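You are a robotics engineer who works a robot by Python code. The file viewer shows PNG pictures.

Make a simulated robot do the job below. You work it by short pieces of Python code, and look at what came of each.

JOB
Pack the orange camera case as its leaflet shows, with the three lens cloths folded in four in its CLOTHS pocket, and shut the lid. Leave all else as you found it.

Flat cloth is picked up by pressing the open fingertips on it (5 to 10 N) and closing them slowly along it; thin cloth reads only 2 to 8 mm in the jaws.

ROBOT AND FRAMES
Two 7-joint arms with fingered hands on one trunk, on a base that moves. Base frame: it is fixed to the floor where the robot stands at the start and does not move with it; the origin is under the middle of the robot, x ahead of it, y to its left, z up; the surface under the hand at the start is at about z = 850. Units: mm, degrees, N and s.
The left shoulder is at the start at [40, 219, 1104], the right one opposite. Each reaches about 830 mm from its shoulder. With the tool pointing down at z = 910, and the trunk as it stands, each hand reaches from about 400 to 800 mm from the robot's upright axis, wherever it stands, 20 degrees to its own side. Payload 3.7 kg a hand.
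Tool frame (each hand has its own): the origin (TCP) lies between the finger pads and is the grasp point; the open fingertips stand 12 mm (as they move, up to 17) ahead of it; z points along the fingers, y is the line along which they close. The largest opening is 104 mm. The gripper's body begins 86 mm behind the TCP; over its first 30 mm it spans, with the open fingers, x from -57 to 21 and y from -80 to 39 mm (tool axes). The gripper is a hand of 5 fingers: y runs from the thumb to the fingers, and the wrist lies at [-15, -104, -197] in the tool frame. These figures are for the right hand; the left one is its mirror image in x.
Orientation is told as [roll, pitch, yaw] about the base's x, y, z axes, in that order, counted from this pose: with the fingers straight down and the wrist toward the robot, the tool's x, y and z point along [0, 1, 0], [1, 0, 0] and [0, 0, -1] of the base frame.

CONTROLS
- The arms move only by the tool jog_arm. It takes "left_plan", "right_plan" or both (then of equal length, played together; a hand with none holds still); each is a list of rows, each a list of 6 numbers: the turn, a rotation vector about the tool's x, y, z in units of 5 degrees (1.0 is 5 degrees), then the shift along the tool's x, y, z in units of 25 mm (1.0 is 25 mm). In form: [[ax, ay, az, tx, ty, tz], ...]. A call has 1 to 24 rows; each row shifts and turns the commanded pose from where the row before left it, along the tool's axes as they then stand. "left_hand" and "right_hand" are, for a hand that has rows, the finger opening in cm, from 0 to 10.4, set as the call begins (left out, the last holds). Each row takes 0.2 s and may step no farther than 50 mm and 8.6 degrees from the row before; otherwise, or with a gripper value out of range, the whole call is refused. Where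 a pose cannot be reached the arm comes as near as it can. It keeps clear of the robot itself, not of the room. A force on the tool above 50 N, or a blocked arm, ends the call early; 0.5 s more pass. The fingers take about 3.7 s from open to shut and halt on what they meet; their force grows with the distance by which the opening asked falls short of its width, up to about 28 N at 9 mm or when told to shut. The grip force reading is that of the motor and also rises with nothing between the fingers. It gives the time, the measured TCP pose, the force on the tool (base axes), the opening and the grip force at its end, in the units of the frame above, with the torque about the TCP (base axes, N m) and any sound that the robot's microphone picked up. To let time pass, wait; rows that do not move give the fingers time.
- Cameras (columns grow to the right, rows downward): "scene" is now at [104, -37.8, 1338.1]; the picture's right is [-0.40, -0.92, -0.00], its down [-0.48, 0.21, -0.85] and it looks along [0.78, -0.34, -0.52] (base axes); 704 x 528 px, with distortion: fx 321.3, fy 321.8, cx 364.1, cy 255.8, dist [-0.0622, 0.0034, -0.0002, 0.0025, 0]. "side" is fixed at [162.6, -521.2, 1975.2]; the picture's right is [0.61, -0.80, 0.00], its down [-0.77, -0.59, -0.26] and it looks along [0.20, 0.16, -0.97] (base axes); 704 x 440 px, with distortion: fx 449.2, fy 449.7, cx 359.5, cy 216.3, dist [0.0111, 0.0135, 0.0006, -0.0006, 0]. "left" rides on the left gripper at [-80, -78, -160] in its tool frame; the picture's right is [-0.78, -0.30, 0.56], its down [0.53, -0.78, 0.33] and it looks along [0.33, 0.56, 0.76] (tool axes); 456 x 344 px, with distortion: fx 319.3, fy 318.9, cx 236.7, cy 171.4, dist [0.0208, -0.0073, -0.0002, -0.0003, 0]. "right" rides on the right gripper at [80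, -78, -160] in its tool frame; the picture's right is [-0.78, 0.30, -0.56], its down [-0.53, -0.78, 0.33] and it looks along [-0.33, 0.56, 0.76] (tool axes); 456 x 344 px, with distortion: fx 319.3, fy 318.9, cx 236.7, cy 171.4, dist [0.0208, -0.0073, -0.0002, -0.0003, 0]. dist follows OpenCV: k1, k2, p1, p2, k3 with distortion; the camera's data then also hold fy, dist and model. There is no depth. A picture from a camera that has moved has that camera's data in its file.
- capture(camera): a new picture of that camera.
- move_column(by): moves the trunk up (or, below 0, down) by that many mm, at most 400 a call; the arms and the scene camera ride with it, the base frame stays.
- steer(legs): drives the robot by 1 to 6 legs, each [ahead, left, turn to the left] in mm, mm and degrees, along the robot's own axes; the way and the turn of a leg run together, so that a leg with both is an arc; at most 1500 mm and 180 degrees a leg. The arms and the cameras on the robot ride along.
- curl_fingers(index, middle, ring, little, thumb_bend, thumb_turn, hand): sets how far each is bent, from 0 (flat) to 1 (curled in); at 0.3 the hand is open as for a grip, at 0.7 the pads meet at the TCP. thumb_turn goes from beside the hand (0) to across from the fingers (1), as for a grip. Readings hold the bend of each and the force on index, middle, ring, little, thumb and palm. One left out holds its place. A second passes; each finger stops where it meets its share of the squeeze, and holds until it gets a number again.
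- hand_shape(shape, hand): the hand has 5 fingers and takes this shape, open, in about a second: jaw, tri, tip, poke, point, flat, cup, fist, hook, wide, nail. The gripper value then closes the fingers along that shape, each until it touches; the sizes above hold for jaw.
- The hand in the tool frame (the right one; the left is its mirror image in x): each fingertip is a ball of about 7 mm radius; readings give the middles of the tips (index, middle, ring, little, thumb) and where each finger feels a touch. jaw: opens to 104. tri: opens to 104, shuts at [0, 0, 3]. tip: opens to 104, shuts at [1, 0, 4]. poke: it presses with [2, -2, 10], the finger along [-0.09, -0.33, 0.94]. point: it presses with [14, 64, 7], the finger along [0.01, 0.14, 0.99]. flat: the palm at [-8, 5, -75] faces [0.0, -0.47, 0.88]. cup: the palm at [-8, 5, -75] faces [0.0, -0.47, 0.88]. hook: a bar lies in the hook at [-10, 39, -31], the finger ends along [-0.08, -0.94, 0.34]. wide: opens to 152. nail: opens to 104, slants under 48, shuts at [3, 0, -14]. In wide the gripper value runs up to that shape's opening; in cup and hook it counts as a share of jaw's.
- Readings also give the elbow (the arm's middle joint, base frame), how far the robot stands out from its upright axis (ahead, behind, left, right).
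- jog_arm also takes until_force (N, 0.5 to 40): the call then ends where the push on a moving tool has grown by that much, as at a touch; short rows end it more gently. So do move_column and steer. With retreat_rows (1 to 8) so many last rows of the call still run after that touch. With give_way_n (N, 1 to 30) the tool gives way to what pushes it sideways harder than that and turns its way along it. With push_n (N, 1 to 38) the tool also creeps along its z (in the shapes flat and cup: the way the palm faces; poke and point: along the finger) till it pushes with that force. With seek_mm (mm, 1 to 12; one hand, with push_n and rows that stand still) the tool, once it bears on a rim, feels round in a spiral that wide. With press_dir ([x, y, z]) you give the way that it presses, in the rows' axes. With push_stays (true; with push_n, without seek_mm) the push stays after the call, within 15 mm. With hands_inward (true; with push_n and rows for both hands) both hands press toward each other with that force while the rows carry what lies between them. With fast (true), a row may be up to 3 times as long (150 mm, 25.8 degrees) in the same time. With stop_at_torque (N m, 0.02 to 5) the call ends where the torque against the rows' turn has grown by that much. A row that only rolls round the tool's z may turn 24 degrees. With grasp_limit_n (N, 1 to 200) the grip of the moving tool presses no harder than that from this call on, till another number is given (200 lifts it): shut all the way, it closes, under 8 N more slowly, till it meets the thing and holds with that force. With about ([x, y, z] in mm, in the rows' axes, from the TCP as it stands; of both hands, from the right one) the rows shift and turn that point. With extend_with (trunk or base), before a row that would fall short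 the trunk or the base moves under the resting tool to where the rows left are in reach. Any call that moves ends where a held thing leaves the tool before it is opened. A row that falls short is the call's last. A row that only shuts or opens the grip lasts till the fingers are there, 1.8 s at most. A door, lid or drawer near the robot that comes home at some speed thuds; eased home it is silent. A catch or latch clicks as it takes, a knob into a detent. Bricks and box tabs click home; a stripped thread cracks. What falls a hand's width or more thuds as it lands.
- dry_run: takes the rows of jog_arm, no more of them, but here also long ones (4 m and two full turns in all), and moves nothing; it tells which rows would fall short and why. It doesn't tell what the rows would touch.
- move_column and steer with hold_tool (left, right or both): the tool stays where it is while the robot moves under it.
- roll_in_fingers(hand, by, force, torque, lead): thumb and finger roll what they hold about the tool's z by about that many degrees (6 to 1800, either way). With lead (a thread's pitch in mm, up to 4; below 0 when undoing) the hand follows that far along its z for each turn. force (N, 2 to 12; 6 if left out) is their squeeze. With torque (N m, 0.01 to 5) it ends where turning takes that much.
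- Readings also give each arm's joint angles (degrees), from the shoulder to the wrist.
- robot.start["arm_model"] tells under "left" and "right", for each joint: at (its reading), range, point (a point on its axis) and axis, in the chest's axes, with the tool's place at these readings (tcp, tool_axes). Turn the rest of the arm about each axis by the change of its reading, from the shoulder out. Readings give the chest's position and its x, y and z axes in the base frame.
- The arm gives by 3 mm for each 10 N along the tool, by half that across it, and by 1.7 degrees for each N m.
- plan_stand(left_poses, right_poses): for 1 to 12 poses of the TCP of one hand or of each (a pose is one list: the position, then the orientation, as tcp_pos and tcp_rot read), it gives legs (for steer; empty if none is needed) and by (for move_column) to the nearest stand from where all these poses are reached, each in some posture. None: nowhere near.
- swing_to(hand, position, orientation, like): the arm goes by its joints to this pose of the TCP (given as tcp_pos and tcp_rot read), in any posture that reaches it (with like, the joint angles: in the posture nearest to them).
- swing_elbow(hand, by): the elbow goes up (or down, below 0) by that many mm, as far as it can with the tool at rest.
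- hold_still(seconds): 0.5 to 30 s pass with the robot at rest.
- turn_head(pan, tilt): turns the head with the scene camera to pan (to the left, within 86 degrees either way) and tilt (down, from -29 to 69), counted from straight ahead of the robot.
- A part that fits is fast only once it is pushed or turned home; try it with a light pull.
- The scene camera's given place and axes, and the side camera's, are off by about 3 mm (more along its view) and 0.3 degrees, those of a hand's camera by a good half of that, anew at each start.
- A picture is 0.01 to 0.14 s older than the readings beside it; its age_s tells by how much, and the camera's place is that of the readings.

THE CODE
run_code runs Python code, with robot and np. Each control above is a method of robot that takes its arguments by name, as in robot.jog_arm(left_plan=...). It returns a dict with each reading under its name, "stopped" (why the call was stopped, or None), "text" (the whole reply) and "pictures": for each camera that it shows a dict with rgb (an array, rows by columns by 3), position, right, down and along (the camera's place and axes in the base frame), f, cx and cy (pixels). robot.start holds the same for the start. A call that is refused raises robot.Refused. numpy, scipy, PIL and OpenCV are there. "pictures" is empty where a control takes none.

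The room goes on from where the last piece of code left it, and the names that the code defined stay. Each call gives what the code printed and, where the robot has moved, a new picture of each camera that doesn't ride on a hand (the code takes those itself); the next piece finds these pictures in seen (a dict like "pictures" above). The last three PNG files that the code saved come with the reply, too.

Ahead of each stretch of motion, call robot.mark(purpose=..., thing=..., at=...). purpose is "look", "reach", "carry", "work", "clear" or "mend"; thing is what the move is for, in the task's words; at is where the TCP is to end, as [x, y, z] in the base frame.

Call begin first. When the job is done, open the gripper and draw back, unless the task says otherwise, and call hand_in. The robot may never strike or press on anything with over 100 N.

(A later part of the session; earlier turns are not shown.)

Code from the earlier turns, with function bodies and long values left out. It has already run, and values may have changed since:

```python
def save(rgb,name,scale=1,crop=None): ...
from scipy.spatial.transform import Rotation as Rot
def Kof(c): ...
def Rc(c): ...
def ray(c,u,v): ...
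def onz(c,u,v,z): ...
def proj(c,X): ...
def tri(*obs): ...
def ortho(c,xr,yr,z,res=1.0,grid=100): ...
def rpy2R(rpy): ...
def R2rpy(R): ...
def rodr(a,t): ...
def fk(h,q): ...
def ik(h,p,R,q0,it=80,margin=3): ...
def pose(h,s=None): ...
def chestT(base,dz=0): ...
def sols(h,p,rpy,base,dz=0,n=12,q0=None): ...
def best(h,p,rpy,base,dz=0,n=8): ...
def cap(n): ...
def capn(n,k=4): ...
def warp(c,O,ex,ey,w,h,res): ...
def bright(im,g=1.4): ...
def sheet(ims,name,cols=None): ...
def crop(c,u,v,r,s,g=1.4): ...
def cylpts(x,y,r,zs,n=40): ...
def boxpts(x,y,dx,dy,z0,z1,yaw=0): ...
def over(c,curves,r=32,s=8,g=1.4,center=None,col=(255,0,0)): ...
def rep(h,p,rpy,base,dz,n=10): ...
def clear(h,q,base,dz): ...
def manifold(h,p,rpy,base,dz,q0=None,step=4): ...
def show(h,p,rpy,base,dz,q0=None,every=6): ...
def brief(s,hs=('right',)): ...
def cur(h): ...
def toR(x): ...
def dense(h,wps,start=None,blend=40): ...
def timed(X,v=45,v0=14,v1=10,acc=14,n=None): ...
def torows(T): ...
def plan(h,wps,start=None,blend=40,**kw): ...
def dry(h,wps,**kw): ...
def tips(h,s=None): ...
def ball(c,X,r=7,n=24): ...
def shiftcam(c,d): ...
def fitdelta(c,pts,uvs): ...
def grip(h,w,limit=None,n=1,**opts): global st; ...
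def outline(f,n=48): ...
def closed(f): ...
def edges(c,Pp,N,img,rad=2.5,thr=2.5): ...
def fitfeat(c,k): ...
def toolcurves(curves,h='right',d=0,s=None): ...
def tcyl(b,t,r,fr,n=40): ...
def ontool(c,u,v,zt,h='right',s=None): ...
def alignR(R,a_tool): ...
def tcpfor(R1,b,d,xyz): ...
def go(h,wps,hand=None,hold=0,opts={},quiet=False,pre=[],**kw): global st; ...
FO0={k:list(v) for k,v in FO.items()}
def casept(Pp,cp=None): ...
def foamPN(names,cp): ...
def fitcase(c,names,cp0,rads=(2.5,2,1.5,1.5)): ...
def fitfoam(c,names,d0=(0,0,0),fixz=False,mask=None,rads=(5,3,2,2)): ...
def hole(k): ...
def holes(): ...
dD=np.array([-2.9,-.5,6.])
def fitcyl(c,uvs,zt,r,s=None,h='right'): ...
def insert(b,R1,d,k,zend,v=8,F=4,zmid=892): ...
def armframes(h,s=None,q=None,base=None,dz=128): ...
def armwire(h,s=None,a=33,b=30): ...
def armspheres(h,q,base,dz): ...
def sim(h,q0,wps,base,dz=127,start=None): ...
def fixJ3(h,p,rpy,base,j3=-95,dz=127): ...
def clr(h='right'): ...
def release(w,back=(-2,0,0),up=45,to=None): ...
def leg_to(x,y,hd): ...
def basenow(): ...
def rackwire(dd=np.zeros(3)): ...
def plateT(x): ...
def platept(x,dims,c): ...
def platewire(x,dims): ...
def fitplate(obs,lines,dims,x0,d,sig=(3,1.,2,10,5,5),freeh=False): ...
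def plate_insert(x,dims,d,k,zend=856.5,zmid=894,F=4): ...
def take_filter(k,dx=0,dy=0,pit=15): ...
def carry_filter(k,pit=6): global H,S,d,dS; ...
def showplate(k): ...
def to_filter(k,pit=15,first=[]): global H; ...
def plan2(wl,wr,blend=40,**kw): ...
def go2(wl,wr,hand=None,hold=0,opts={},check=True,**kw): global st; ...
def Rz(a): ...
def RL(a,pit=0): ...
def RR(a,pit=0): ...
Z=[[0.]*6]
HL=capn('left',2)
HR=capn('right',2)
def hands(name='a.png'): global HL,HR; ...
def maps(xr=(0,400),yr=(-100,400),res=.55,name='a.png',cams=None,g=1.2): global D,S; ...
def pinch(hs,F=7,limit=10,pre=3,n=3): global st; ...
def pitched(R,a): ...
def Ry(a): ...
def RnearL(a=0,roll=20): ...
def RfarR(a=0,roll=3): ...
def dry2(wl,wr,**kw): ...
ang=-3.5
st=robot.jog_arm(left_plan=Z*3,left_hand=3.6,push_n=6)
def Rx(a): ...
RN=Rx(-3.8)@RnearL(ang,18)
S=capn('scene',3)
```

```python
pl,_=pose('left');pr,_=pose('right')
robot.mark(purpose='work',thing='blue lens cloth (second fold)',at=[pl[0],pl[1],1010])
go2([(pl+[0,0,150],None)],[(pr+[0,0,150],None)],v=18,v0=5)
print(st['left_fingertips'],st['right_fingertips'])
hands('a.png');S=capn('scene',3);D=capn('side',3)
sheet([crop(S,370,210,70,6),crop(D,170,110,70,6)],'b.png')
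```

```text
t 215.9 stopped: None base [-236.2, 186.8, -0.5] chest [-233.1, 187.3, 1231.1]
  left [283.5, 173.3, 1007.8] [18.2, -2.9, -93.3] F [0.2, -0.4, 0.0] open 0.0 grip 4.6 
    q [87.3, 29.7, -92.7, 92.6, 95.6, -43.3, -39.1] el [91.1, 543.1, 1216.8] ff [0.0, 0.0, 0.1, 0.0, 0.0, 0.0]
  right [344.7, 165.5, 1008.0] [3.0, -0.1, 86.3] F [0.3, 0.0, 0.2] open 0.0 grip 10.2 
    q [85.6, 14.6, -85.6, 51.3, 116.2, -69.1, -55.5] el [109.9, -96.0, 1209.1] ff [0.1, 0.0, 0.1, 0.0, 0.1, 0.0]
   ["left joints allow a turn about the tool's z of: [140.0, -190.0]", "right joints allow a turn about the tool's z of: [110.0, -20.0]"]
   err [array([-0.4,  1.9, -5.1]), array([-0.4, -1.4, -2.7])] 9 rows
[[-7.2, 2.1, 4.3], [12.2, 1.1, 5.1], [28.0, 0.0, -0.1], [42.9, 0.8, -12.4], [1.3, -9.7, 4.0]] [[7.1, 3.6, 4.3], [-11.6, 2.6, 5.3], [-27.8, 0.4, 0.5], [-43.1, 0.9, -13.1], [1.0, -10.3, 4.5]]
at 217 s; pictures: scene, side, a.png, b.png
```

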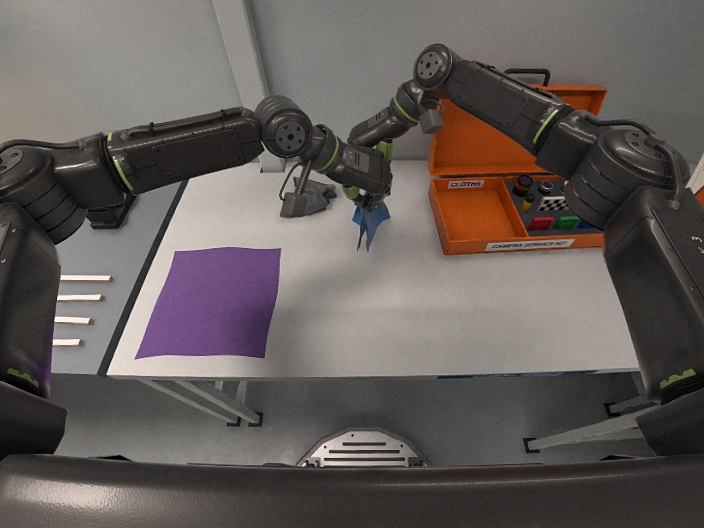

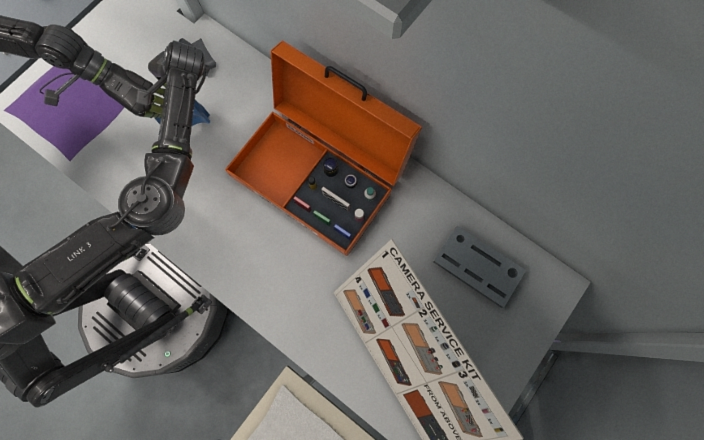

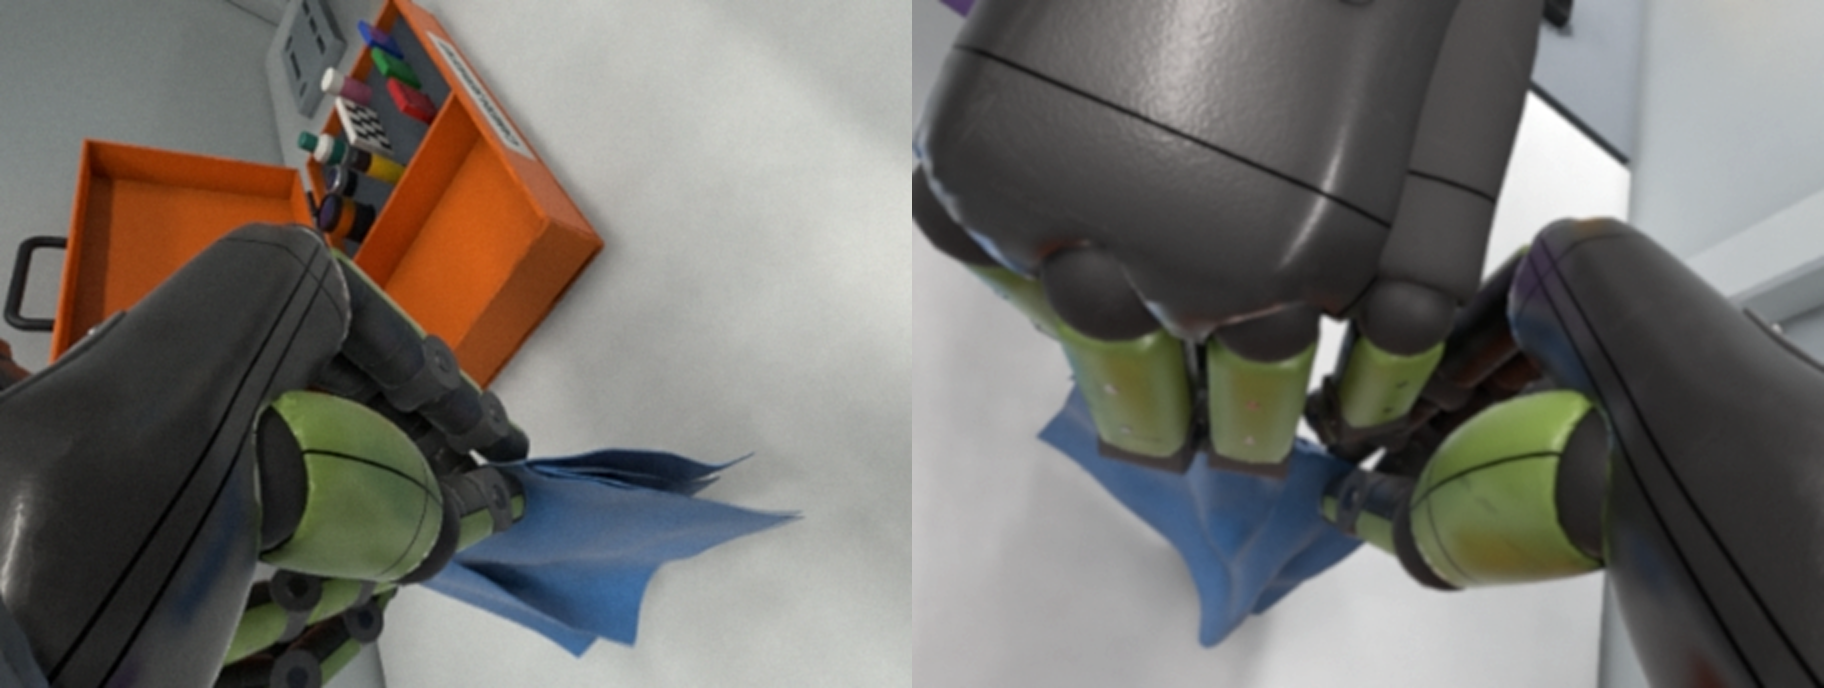

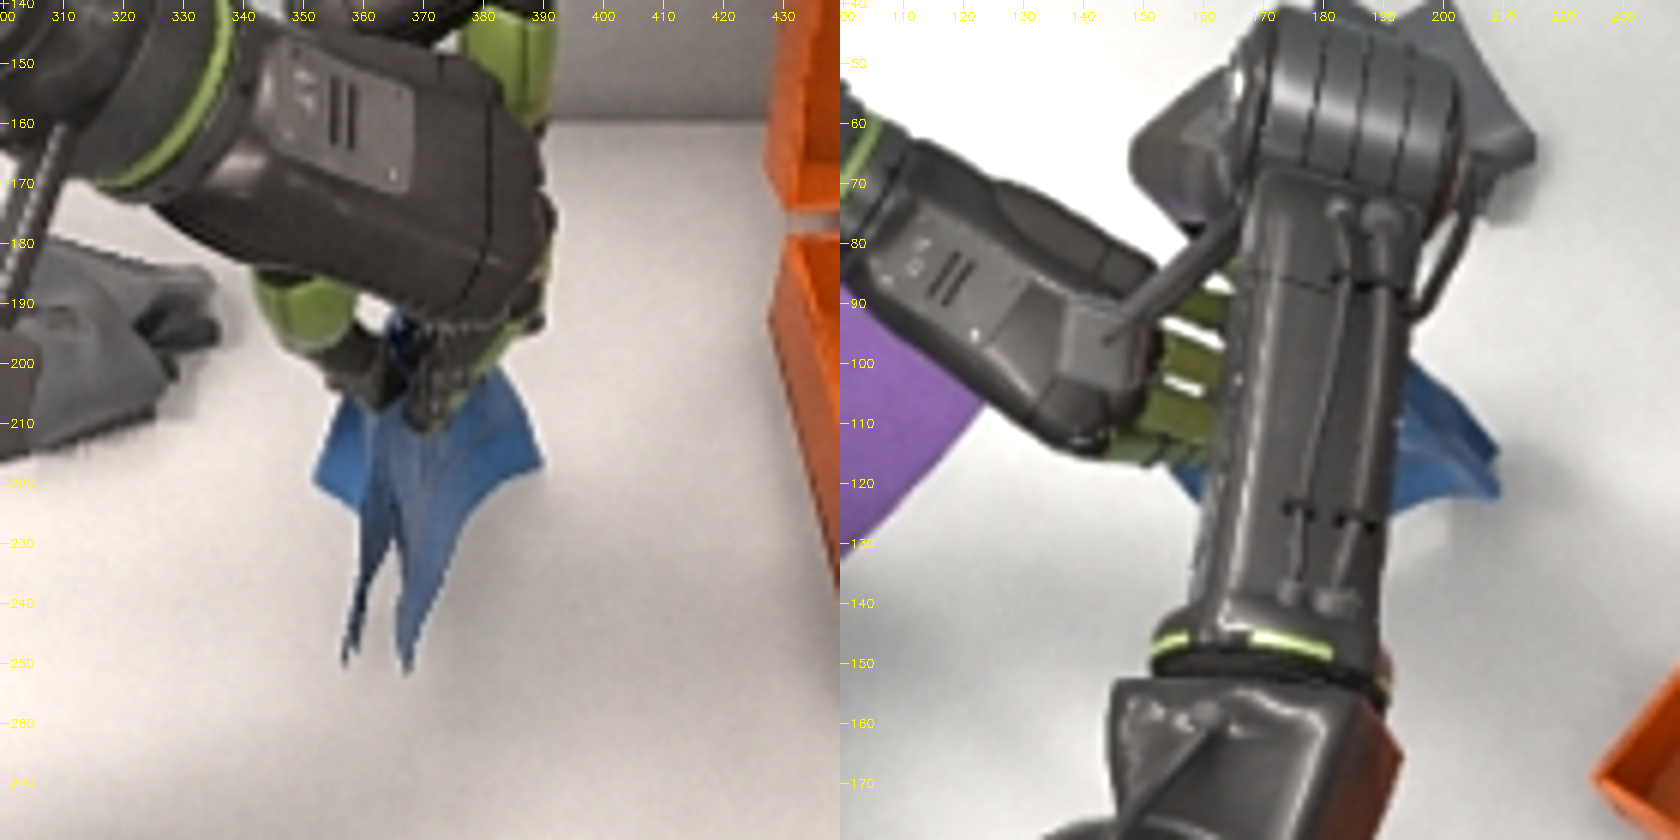

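```python
print('nearL',tri((S,357,250),(HL,401,258)))
print('nearR',tri((S,367,251.5),(HL,376,227)))
print('farL',tri((S,352,219),(HL,290,328)),tri((S,352,219),(HL,317,322)))
print('farR',tri((S,390,217),(HR,147.5,323)),tri((S,390,217),(HR,172,307)),tri((shiftcam(D,dD),209.5,122),(HR,147.5,323)),tri((shiftcam(D,dD),209.5,115),(HR,172,307)))
pl,Rl=pose('left');pr,Rr=pose('right')
for dy in (-60,-120,-185):
  for pit in (0,10):
    print(dy,pit,end=' ')
    o=dry2([(pl+[0,dy/2,-40],Rl),(pl+[0,dy,-115],Rx(pit)@Rl)],[(pr+[0,dy/2,-40],Rr),(pr+[0,dy,-115],Rx(pit)@Rr)])
```

```text
nearL (array([260.8, 198.7, 892.2]), [4.3, 4.3])
nearR (array([259.7, 174.7, 893.3]), [0.1, 0.1])
farL (array([356.4, 207.1, 904.1]), [11.2, 11.2]) (array([358.1, 207.5, 884.3]), [0.9, 0.9])
farR (array([350.6, 117.8, 897.3]), [3.9, 3.9]) (array([363.5, 125.9, 889.8]), [6.5, 6.5]) (array([348.4, 113.7, 910.6]), [3.1, 3.1]) (array([364.8, 130.9, 903.9]), [3.0, 3.0])
-60 0 5 every row is in reach
left fingertips at the last pose, as now bent (base frame): [[278.0, 110.0, 887.0], [297.0, 110.0, 892.0], [310.0, 111.0, 901.0], [321.0, 110.0, 917.0], [287.0, 122.0, 889.0]]
right fingertips at the last pose, as now bent (base frame): [[338.0, 109.0, 889.0], [356.0, 108.0, 887.0], [373.0, 104.0, 890.0], [389.0, 104.0, 903.0], [343.0, 95.0, 888.0]]
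-60 10 5 every row is in reach
left fingertips at the last pose, as now bent (base frame): [[278.0, 111.0, 887.0], [297.0, 111.0, 891.0], [311.0, 110.0, 901.0], [321.0, 106.0, 917.0], [287.0, 122.0, 890.0]]
right fingertips at the last pose, as now bent (base frame): [[338.0, 110.0, 889.0], [356.0, 109.0, 887.0], [373.0, 105.0, 890.0], [389.0, 102.0, 902.0], [343.0, 96.0, 887.0]]
-120 0 6 every row is in reach
left fingertips at the last pose, as now bent (base frame): [[278.0, 50.0, 887.0], [297.0, 50.0, 892.0], [310.0, 51.0, 901.0], [321.0, 50.0, 918.0], [287.0, 62.0, 889.0]]
right fingertips at the last pose, as now bent (base frame): [[339.0, 49.0, 889.0], [356.0, 48.0, 887.0], [373.0, 44.0, 890.0], [389.0, 44.0, 903.0], [344.0, 35.0, 888.0]]
-120 10 6 every row is in reach
left fingertips at the last pose, as now bent (base frame): [[278.0, 51.0, 887.0], [297.0, 50.0, 891.0], [310.0, 50.0, 901.0], [321.0, 46.0, 917.0], [287.0, 62.0, 890.0]]
right fingertips at the last pose, as now bent (base frame): [[339.0, 50.0, 889.0], [356.0, 49.0, 887.0], [373.0, 45.0, 890.0], [389.0, 42.0, 902.0], [344.0, 36.0, 887.0]]
-185 0 7 every row is in reach
left fingertips at the last pose, as now bent (base frame): [[278.0, -15.0, 887.0], [297.0, -14.0, 892.0], [310.0, -14.0, 902.0], [321.0, -14.0, 918.0], [287.0, -3.0, 889.0]]
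right fingertips at the last pose, as now bent (base frame): [[339.0, -16.0, 889.0], [357.0, -17.0, 887.0], [374.0, -21.0, 890.0], [390.0, -21.0, 903.0], [344.0, -30.0, 889.0]]
-185 10 7 every row is in reach
left fingertips at the last pose, as now bent (base frame): [[278.0, -14.0, 887.0], [297.0, -14.0, 892.0], [311.0, -15.0, 901.0], [321.0, -19.0, 917.0], [287.0, -3.0, 891.0]]
right fingertips at the last pose, as now bent (base frame): [[339.0, -15.0, 889.0], [357.0, -16.0, 887.0], [374.0, -20.0, 890.0], [390.0, -23.0, 903.0], [344.0, -29.0, 887.0]]
at 217 s; pictures: scene, side
```

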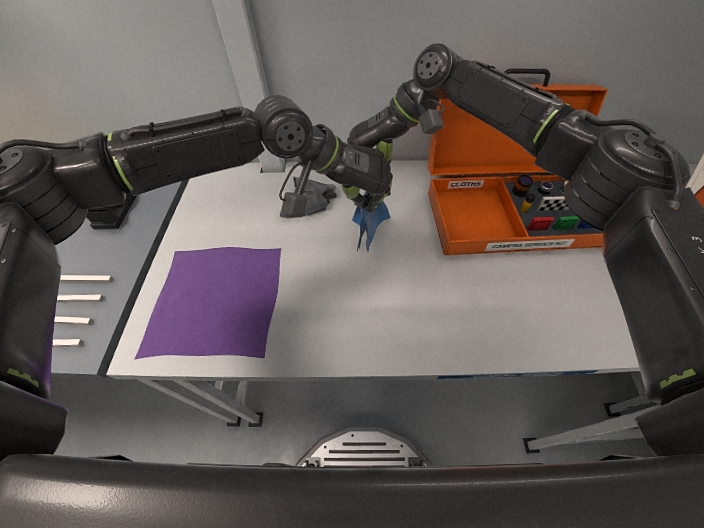

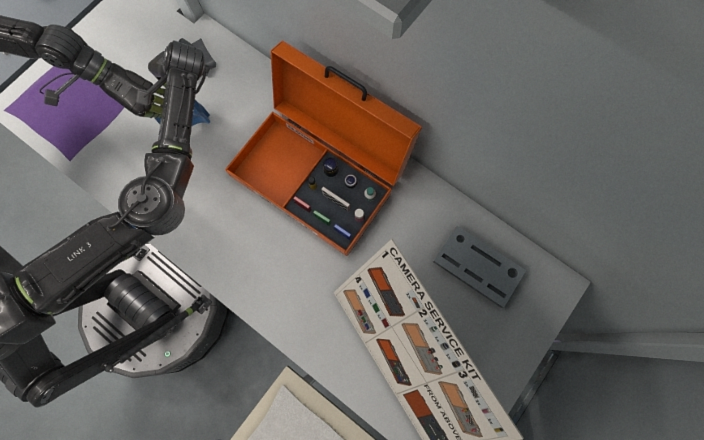

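```python
robot.mark(purpose='carry',thing='blue lens cloth',at=[340,-125,893])
st=robot.steer(legs=[leg_to(-178,20,5)]);brief(st,('left','right'))
print(st['left_fingertips'],st['right_fingertips'],clr('right'),clr('left'))
hands('a.png');maps((230,560),(-260,160),.5,'b.png')
print({k:hole(k).round() for k in FO0})
```

```text
t 218.8 stopped: None base [-179.1, 23.4, 5.2] chest [-175.2, 23.8, 1231.2]
  left [340.1, 59.1, 1006.7] [18.0, -3.1, -87.8] F [0.1, -0.3, 0.5] open 0.0 grip 4.0 
    q [87.1, 29.8, -92.5, 92.6, 95.8, -43.2, -39.3] el [113.0, 409.2, 1216.0] ff [0.0, 0.1, 0.0, 0.0, 0.1, 0.1]
  right [402.0, 58.6, 1007.2] [3.0, -0.1, 91.9] F [-0.1, 0.0, 0.5] open 0.0 grip 10.2 
    q [85.5, 14.4, -85.5, 51.2, 116.1, -69.1, -55.5] el [193.0, -224.1, 1209.1] ff [0.0, 0.1, 0.1, 0.0, 0.0, 0.0]
[[-7.2, 2.1, 4.3], [11.9, -0.9, 5.4], [28.0, 0.0, -0.1], [42.9, 0.8, -12.4], [1.3, -9.7, 4.0]] [[7.1, 3.6, 4.3], [-11.6, 2.6, 5.3], [-27.8, 0.4, 0.5], [-43.1, 0.9, -13.1], [1.0, -10.3, 4.5]] [237.  73.] [461. 153.]
{'big': array([ 446., -209.,  884.]), 'mid': array([ 449., -273.,  884.]), 'bot': array([ 452., -332.,  884.]), 'yel': array([ 383., -201.,  884.]), 'pink': array([ 391., -346.,  884.]), 'chart': array([ 387., -273.,  884.]), 'red': array([ 326., -214.,  884.]), 'green': array([ 329., -275.,  884.]), 'blue': array([ 332., -337.,  884.])}
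at 220 s; pictures: scene, side, a.png, b.png
```

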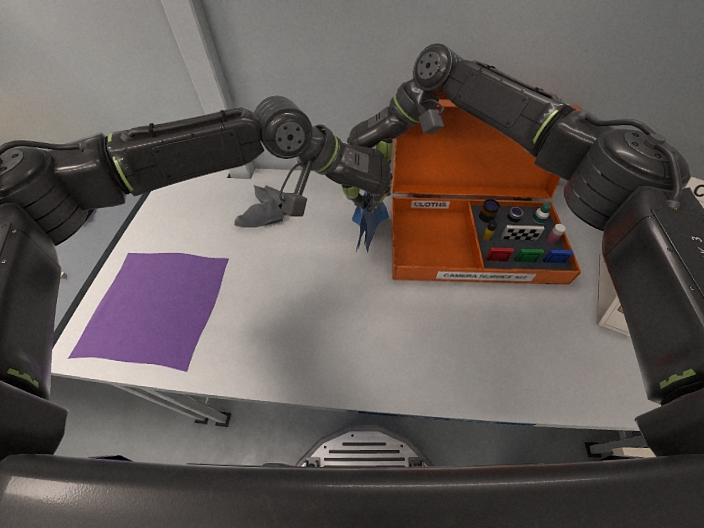

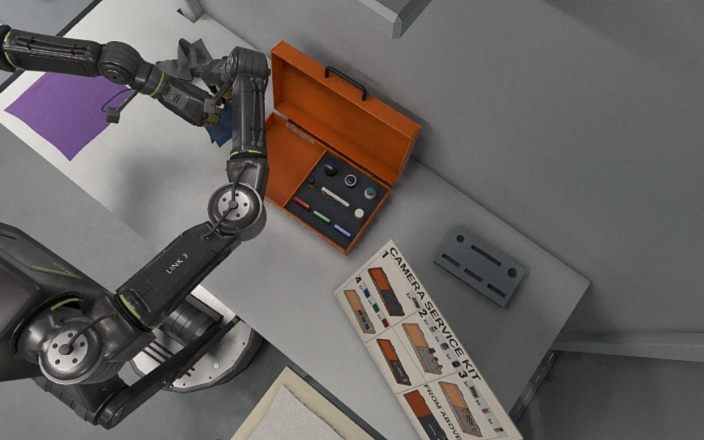

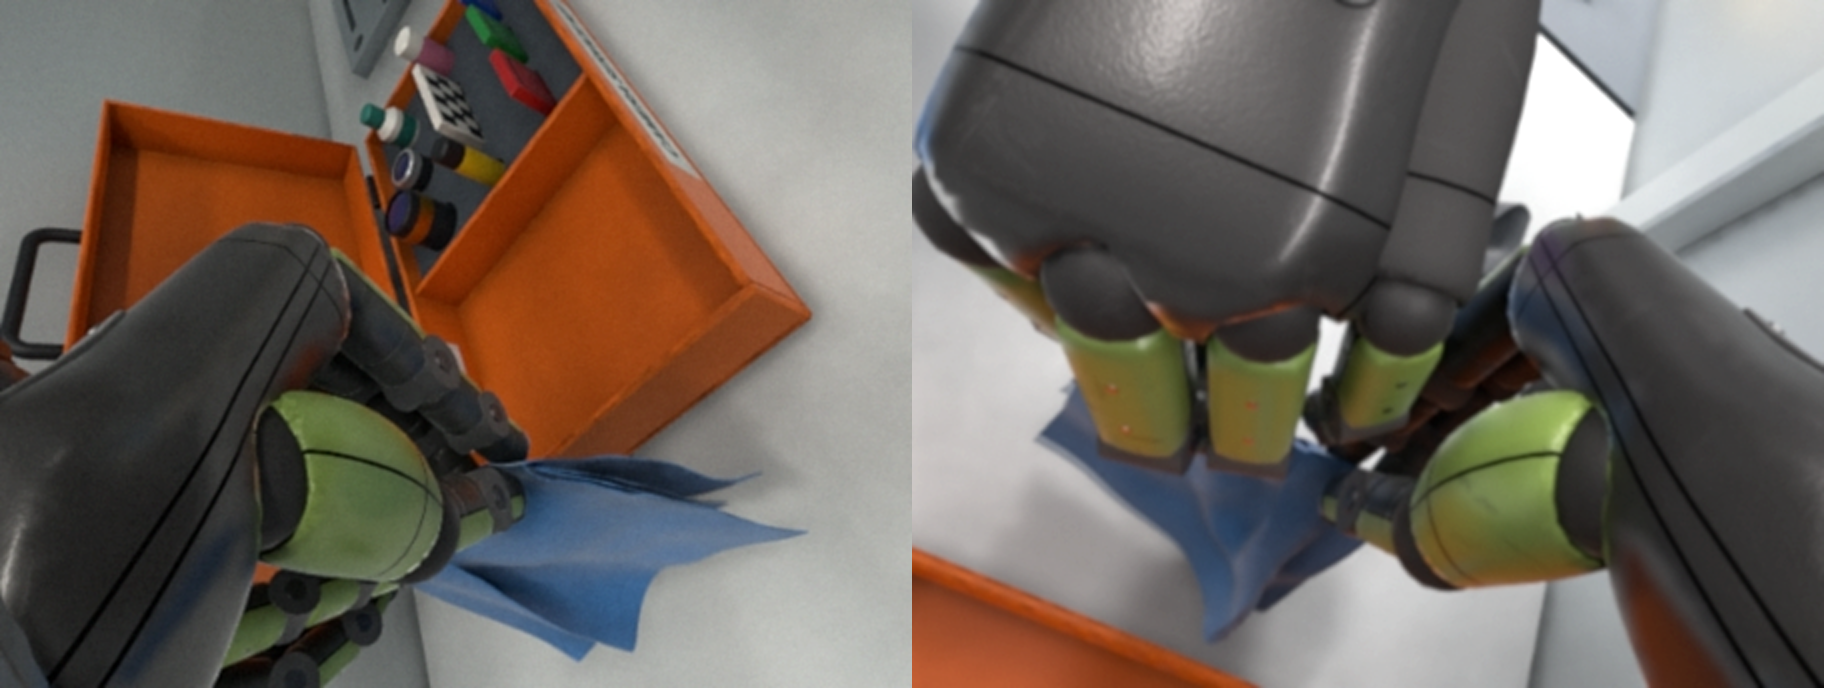

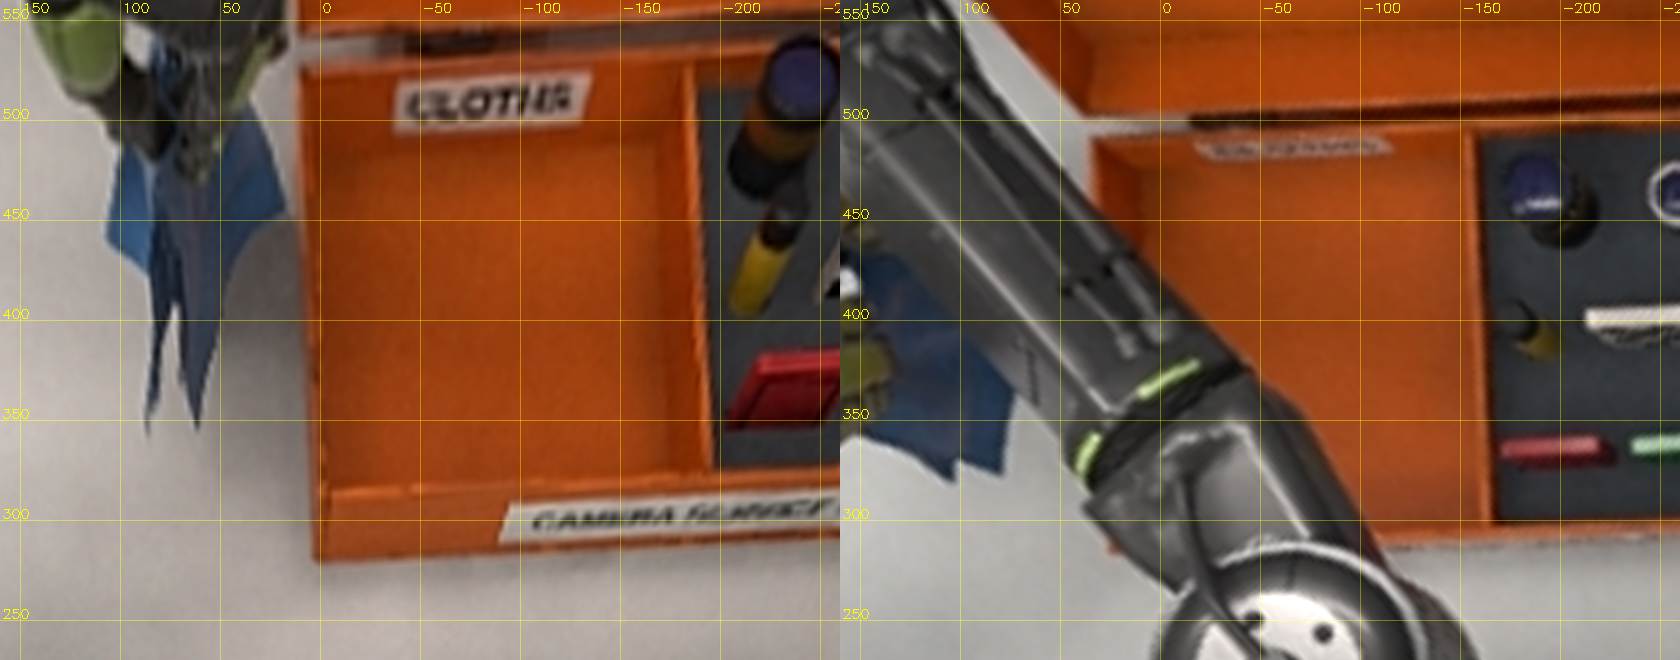

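```python
pl,Rl=pose('left');pr,Rr=pose('right')
def both(prof,**kw):
    # prof: (dx,y,z,pitch)
    wl=[((pl[0]+dx,y+(pl[1]-ym),z),Rx(a)@Rl) for dx,y,z,a in prof]
    wr=[((pr[0]+dx,y+(pr[1]-ym),z),Rx(a)@Rr) for dx,y,z,a in prof]
    return go2(wl,wr,**kw)
ym=(pl[1]+pr[1])/2
both([(0,50,975,0),(2,0,962,2),(5,-55,950,4)],v=16,blend=20)
print(st['left_fingertips'],st['right_fingertips'],clr('right'),clr('left'))
hands('a.png');maps((230,560),(-260,160),.5,'b.png')
```

```text
t 222.2 stopped: None base [-179.2, 23.5, 5.2] chest [-175.6, 23.5, 1231.4]
  left [345.2, -54.7, 950.0] [18.1, 0.5, -87.8] F [0.0, -0.2, 0.4] open 0.0 grip 4.8 
    q [84.0, 8.7, -97.8, 78.3, 85.3, -40.0, -28.3] el [152.1, 301.0, 1196.1] ff [0.0, 0.0, 0.1, 0.0, 0.1, 0.1]
  right [407.0, -55.1, 950.4] [3.0, -4.3, 91.8] F [0.3, 0.2, 0.5] open 0.0 grip 9.9 
    q [77.0, 28.8, -81.6, 54.3, 119.2, -70.0, -69.9] el [168.9, -302.2, 1170.1] ff [0.0, 0.0, 0.0, 0.0, 0.0, 0.0]
   ["left joints allow a turn about the tool's z of: [70.0, -140.0]", "right joints allow a turn about the tool's z of: [100.0, -20.0]"]
   err [array([ 0.1,  0. , -0. ]), array([0. , 0.2, 0.4])] 9 rows
[[-7.2, 2.1, 4.3], [11.9, 1.4, 5.5], [28.0, 0.0, -0.1], [42.9, 0.8, -12.4], [1.3, -9.7, 4.0]] [[7.1, 3.6, 4.3], [-11.6, 2.6, 5.3], [-27.8, 0.4, 0.5], [-43.1, 0.9, -13.1], [1.0, -10.3, 4.5]] [164.  54.] [341. 137.]
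at 222 s; pictures: scene, side, a.png, b.png
```

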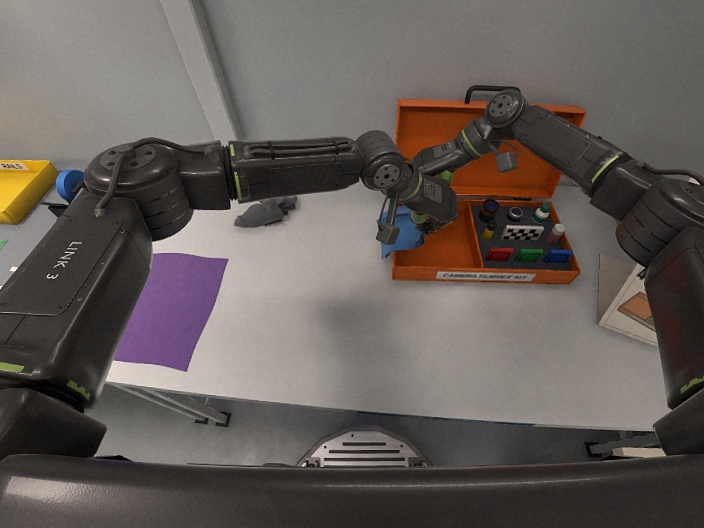

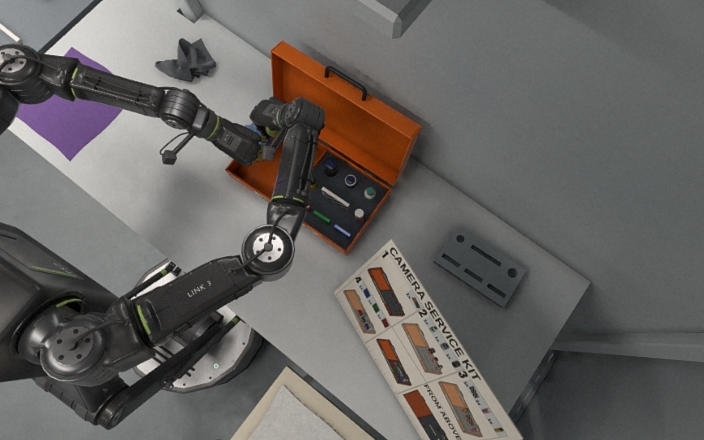

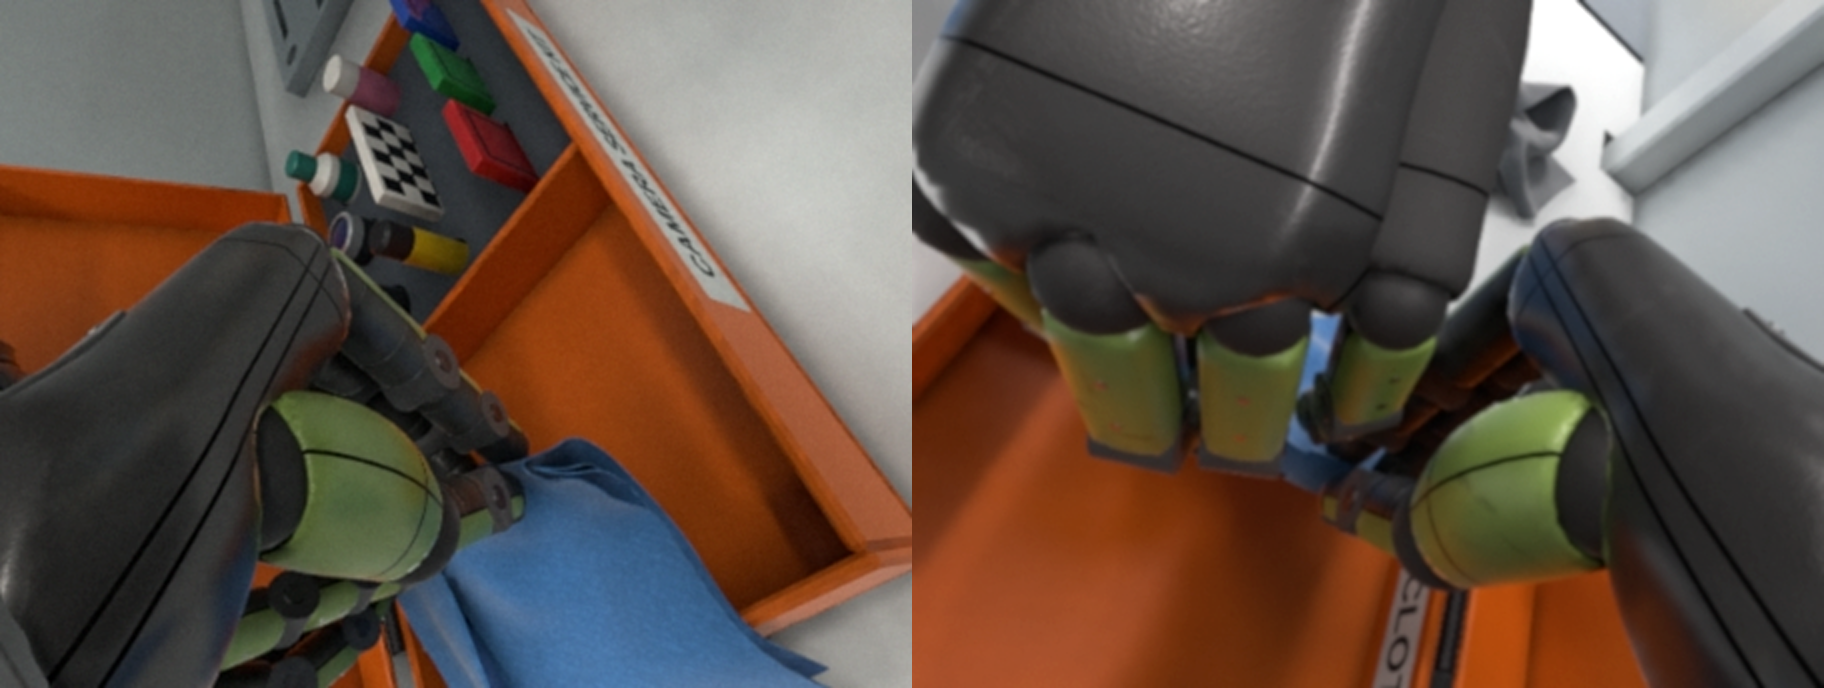

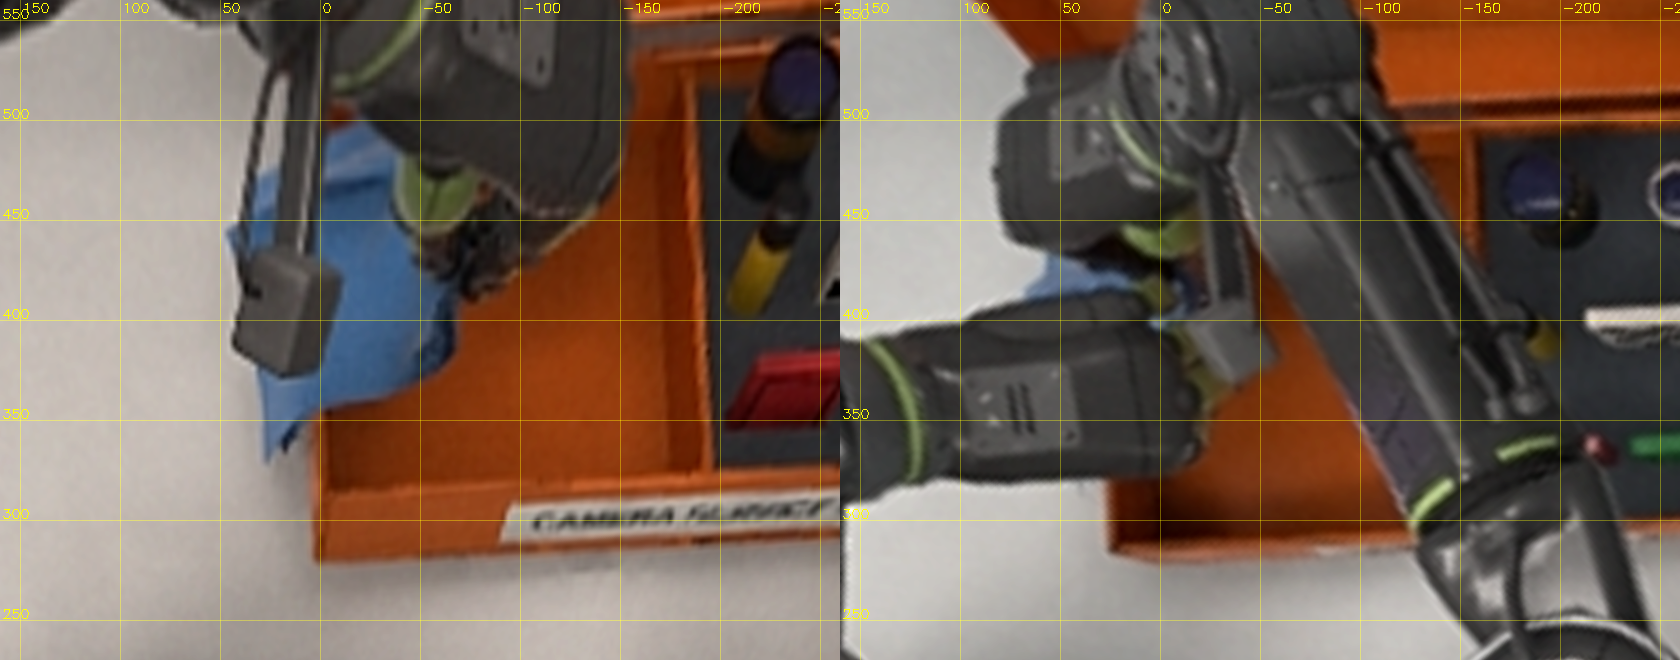

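```python
both([(7,-92,940,6),(9,-116,908,9),(10,-126,886,10)],v=12,blend=20)
print(st['left_fingertips'],st['right_fingertips'],clr('right'),clr('left'))
hands('a.png');maps((230,560),(-260,160),.5,'b.png')
```

```text
t 225.3 stopped: None base [-179.2, 23.5, 5.2] chest [-175.7, 22.0, 1231.9]
  left [350.5, -125.0, 886.2] [18.3, 7.1, -87.8] F [0.0, -0.1, -0.1] open 0.0 grip 4.5 
    q [74.7, -9.4, -95.1, 55.9, 77.8, -45.2, -32.4] el [144.2, 199.9, 1149.2] ff [0.1, 0.0, 0.1, 0.0, 0.0, 0.1]
  right [412.1, -126.2, 885.6] [2.6, -10.0, 91.8] F [-0.2, -0.3, 0.6] open 0.0 grip 9.8 
    q [68.2, 30.0, -75.4, 39.8, 123.7, -74.9, -89.6] el [154.9, -310.2, 1131.8] ff [0.0, 0.1, 0.0, 0.0, 0.0, 0.1]
   ["left joints allow a turn about the tool's z of: [20.0, -90.0]", "right joints allow a turn about the tool's z of: [50.0, -10.0]"]
   err [array([0.4, 0.8, 0.2]), array([ 0.1,  0. , -0.4])] 9 rows
[[-7.2, 2.1, 4.3], [11.9, 1.4, 5.5], [28.0, 0.0, -0.1], [42.9, 0.8, -12.4], [1.3, -9.7, 4.0]] [[7.1, 3.6, 4.3], [-11.6, 2.6, 5.3], [-27.8, 0.4, 0.5], [-43.1, 0.9, -13.1], [1.0, -10.3, 4.5]] [124.  38.] [267. 120.]
at 225 s; pictures: scene, side, a.png, b.png
```

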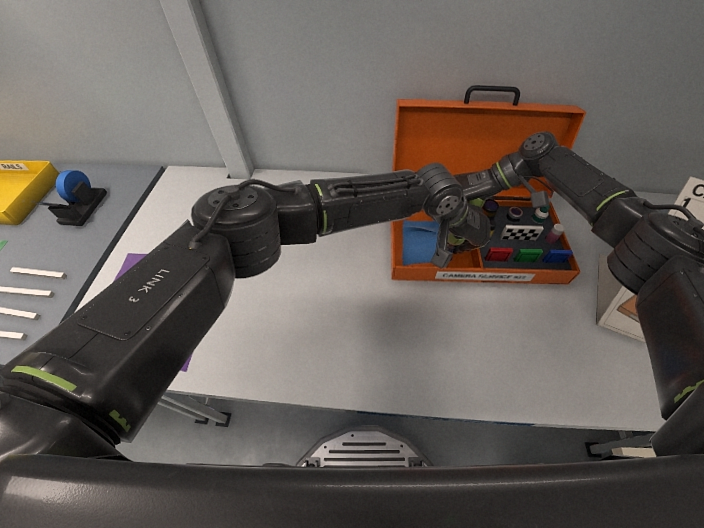

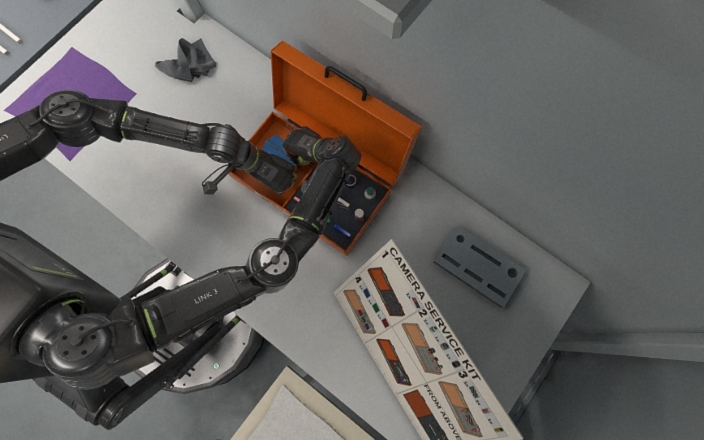

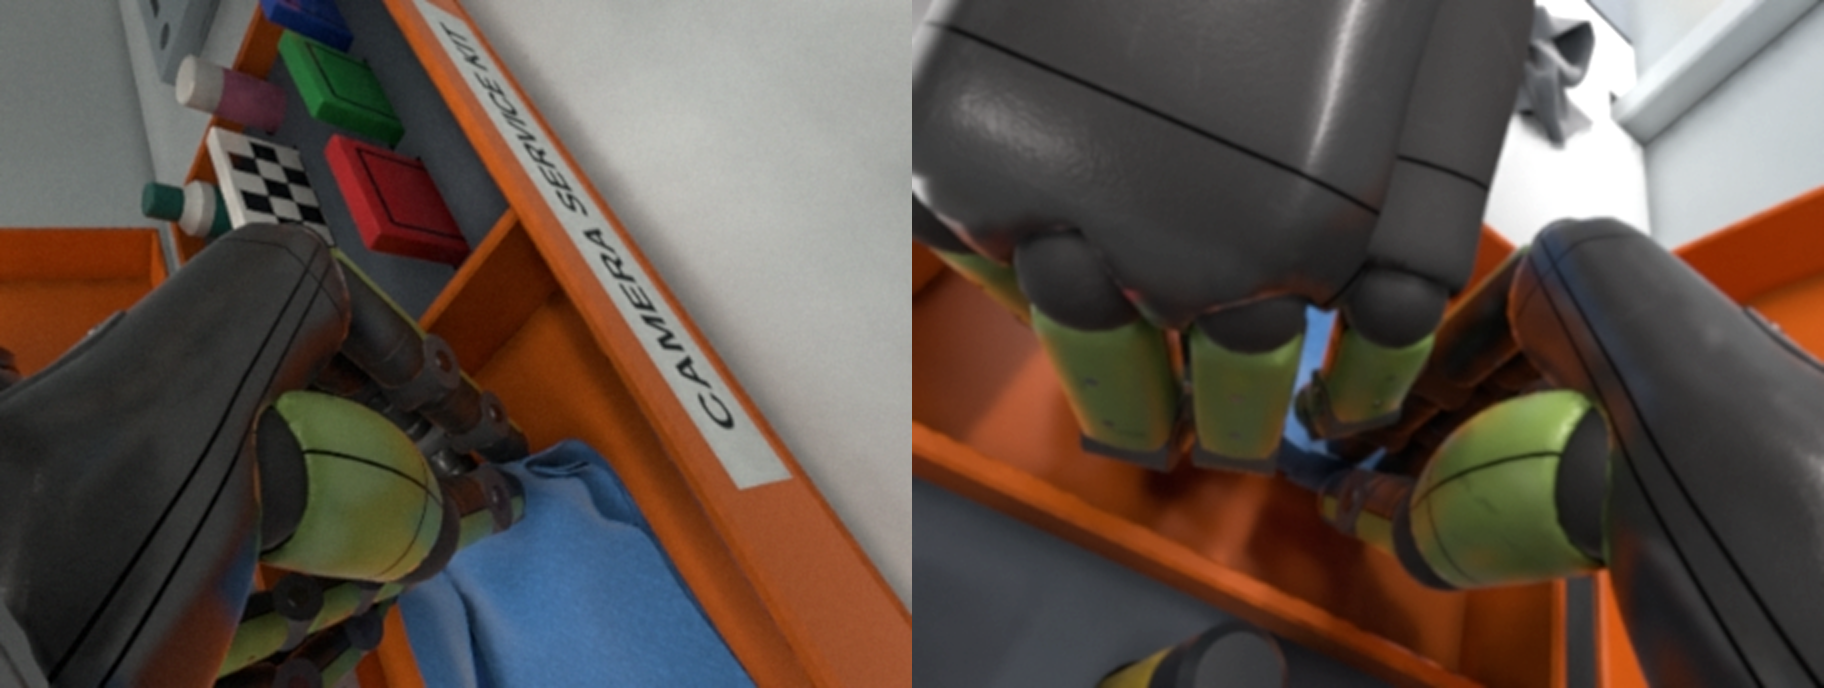

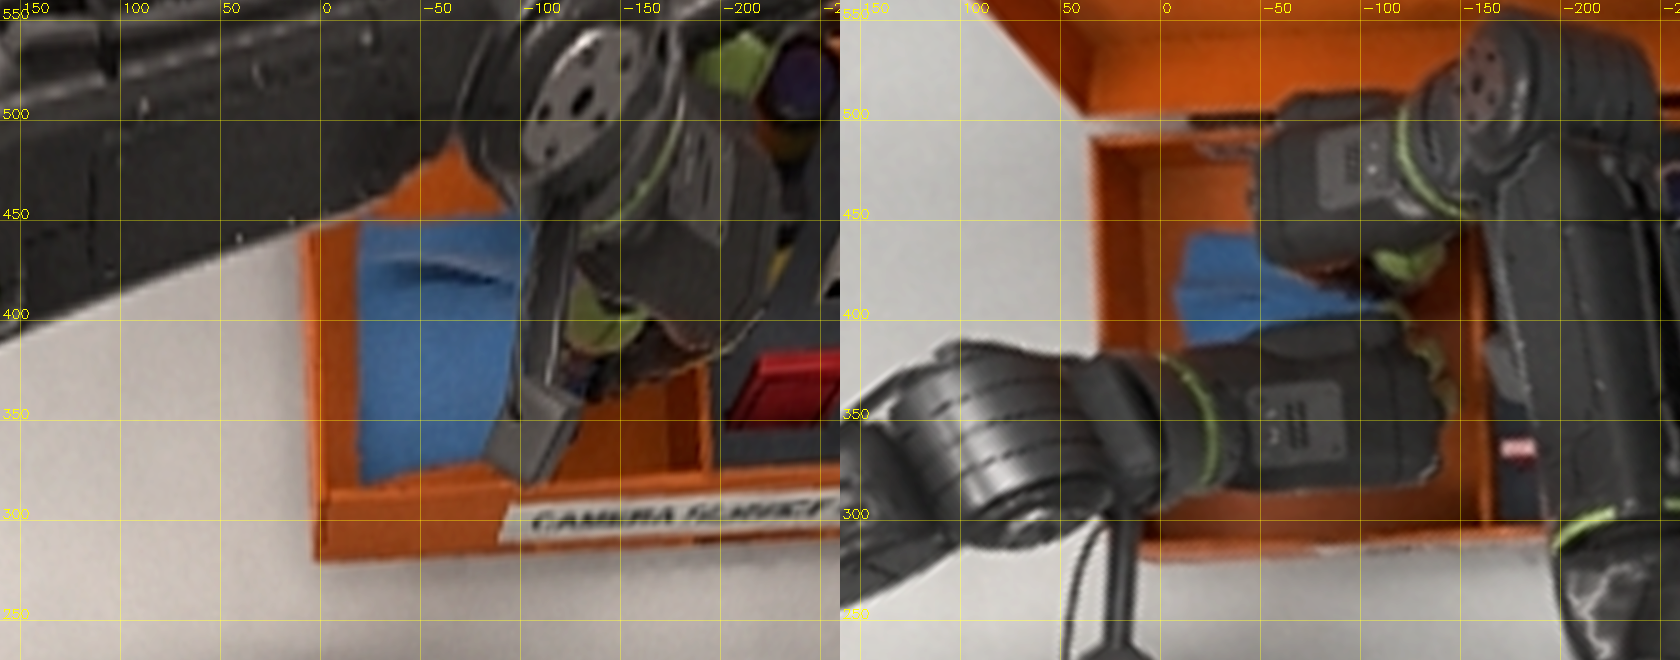

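```python
robot.mark(purpose='clear',thing='blue lens cloth',at=[350,-125,945])
st=robot.jog_arm(left_plan=Z,right_plan=Z,left_hand=2.4,right_hand=2.4);brief(st,('left','right'))
both([(10,-130,902,9),(8,-124,950,4)],v=14,blend=10)
hands('a.png');maps((230,560),(-260,160),.5,'b.png')
```

```text
t 226.6 stopped: None base [-179.2, 23.5, 5.2] chest [-175.8, 22.5, 1231.9]
  left [351.4, -124.4, 886.4] [18.4, 7.0, -87.7] F [0.9, 2.2, 1.4] open 25.2 grip 0.1 
    q [74.7, -9.5, -95.0, 55.7, 77.8, -45.1, -32.5] el [144.0, 199.0, 1149.0] ff [0.1, 2.8, 0.0, 0.0, 0.0, 0.1]
  right [412.1, -126.1, 885.6] [2.6, -10.0, 91.9] F [0.0, -0.5, 0.6] open 24.8 grip 0.0 
    q [68.2, 30.0, -75.4, 39.7, 123.7, -74.9, -89.7] el [154.9, -310.2, 1131.8] ff [0.1, 0.0, 0.1, 0.0, 0.0, 0.0]
   ["left joints allow a turn about the tool's z of: [20.0, -90.0]", "right joints allow a turn about the tool's z of: [50.0, -10.0]"]
t 228.2 stopped: None base [-179.2, 23.5, 5.2] chest [-175.9, 22.3, 1231.0]
  left [346.7, -124.8, 950.2] [18.4, 1.4, -87.8] F [0.3, -0.5, 0.2] open 25.2 grip 0.1 
    q [78.8, -3.6, -90.1, 66.5, 78.2, -46.6, -28.1] el [152.1, 232.0, 1170.0] ff [0.0, 0.0, 0.1, 0.0, 0.0, 0.0]
  right [410.1, -124.4, 950.5] [2.9, -4.1, 91.8] F [0.0, -0.1, 0.2] open 24.8 grip 0.1 
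    q [76.7, 34.5, -80.5, 52.1, 120.8, -75.0, -76.5] el [156.9, -330.9, 1172.0] ff [0.0, 0.0, 0.0, 0.0, 0.2, 0.0]
   ["left joints allow a turn about the tool's z of: [40.0, -100.0]", "right joints allow a turn about the tool's z of: [100.0, -20.0]"]
   err [array([-1.4, -1. ,  0.2]), array([ 0.1, -0.2,  0.5])] 5 rows
at 228 s; pictures: scene, side, a.png, b.png
```

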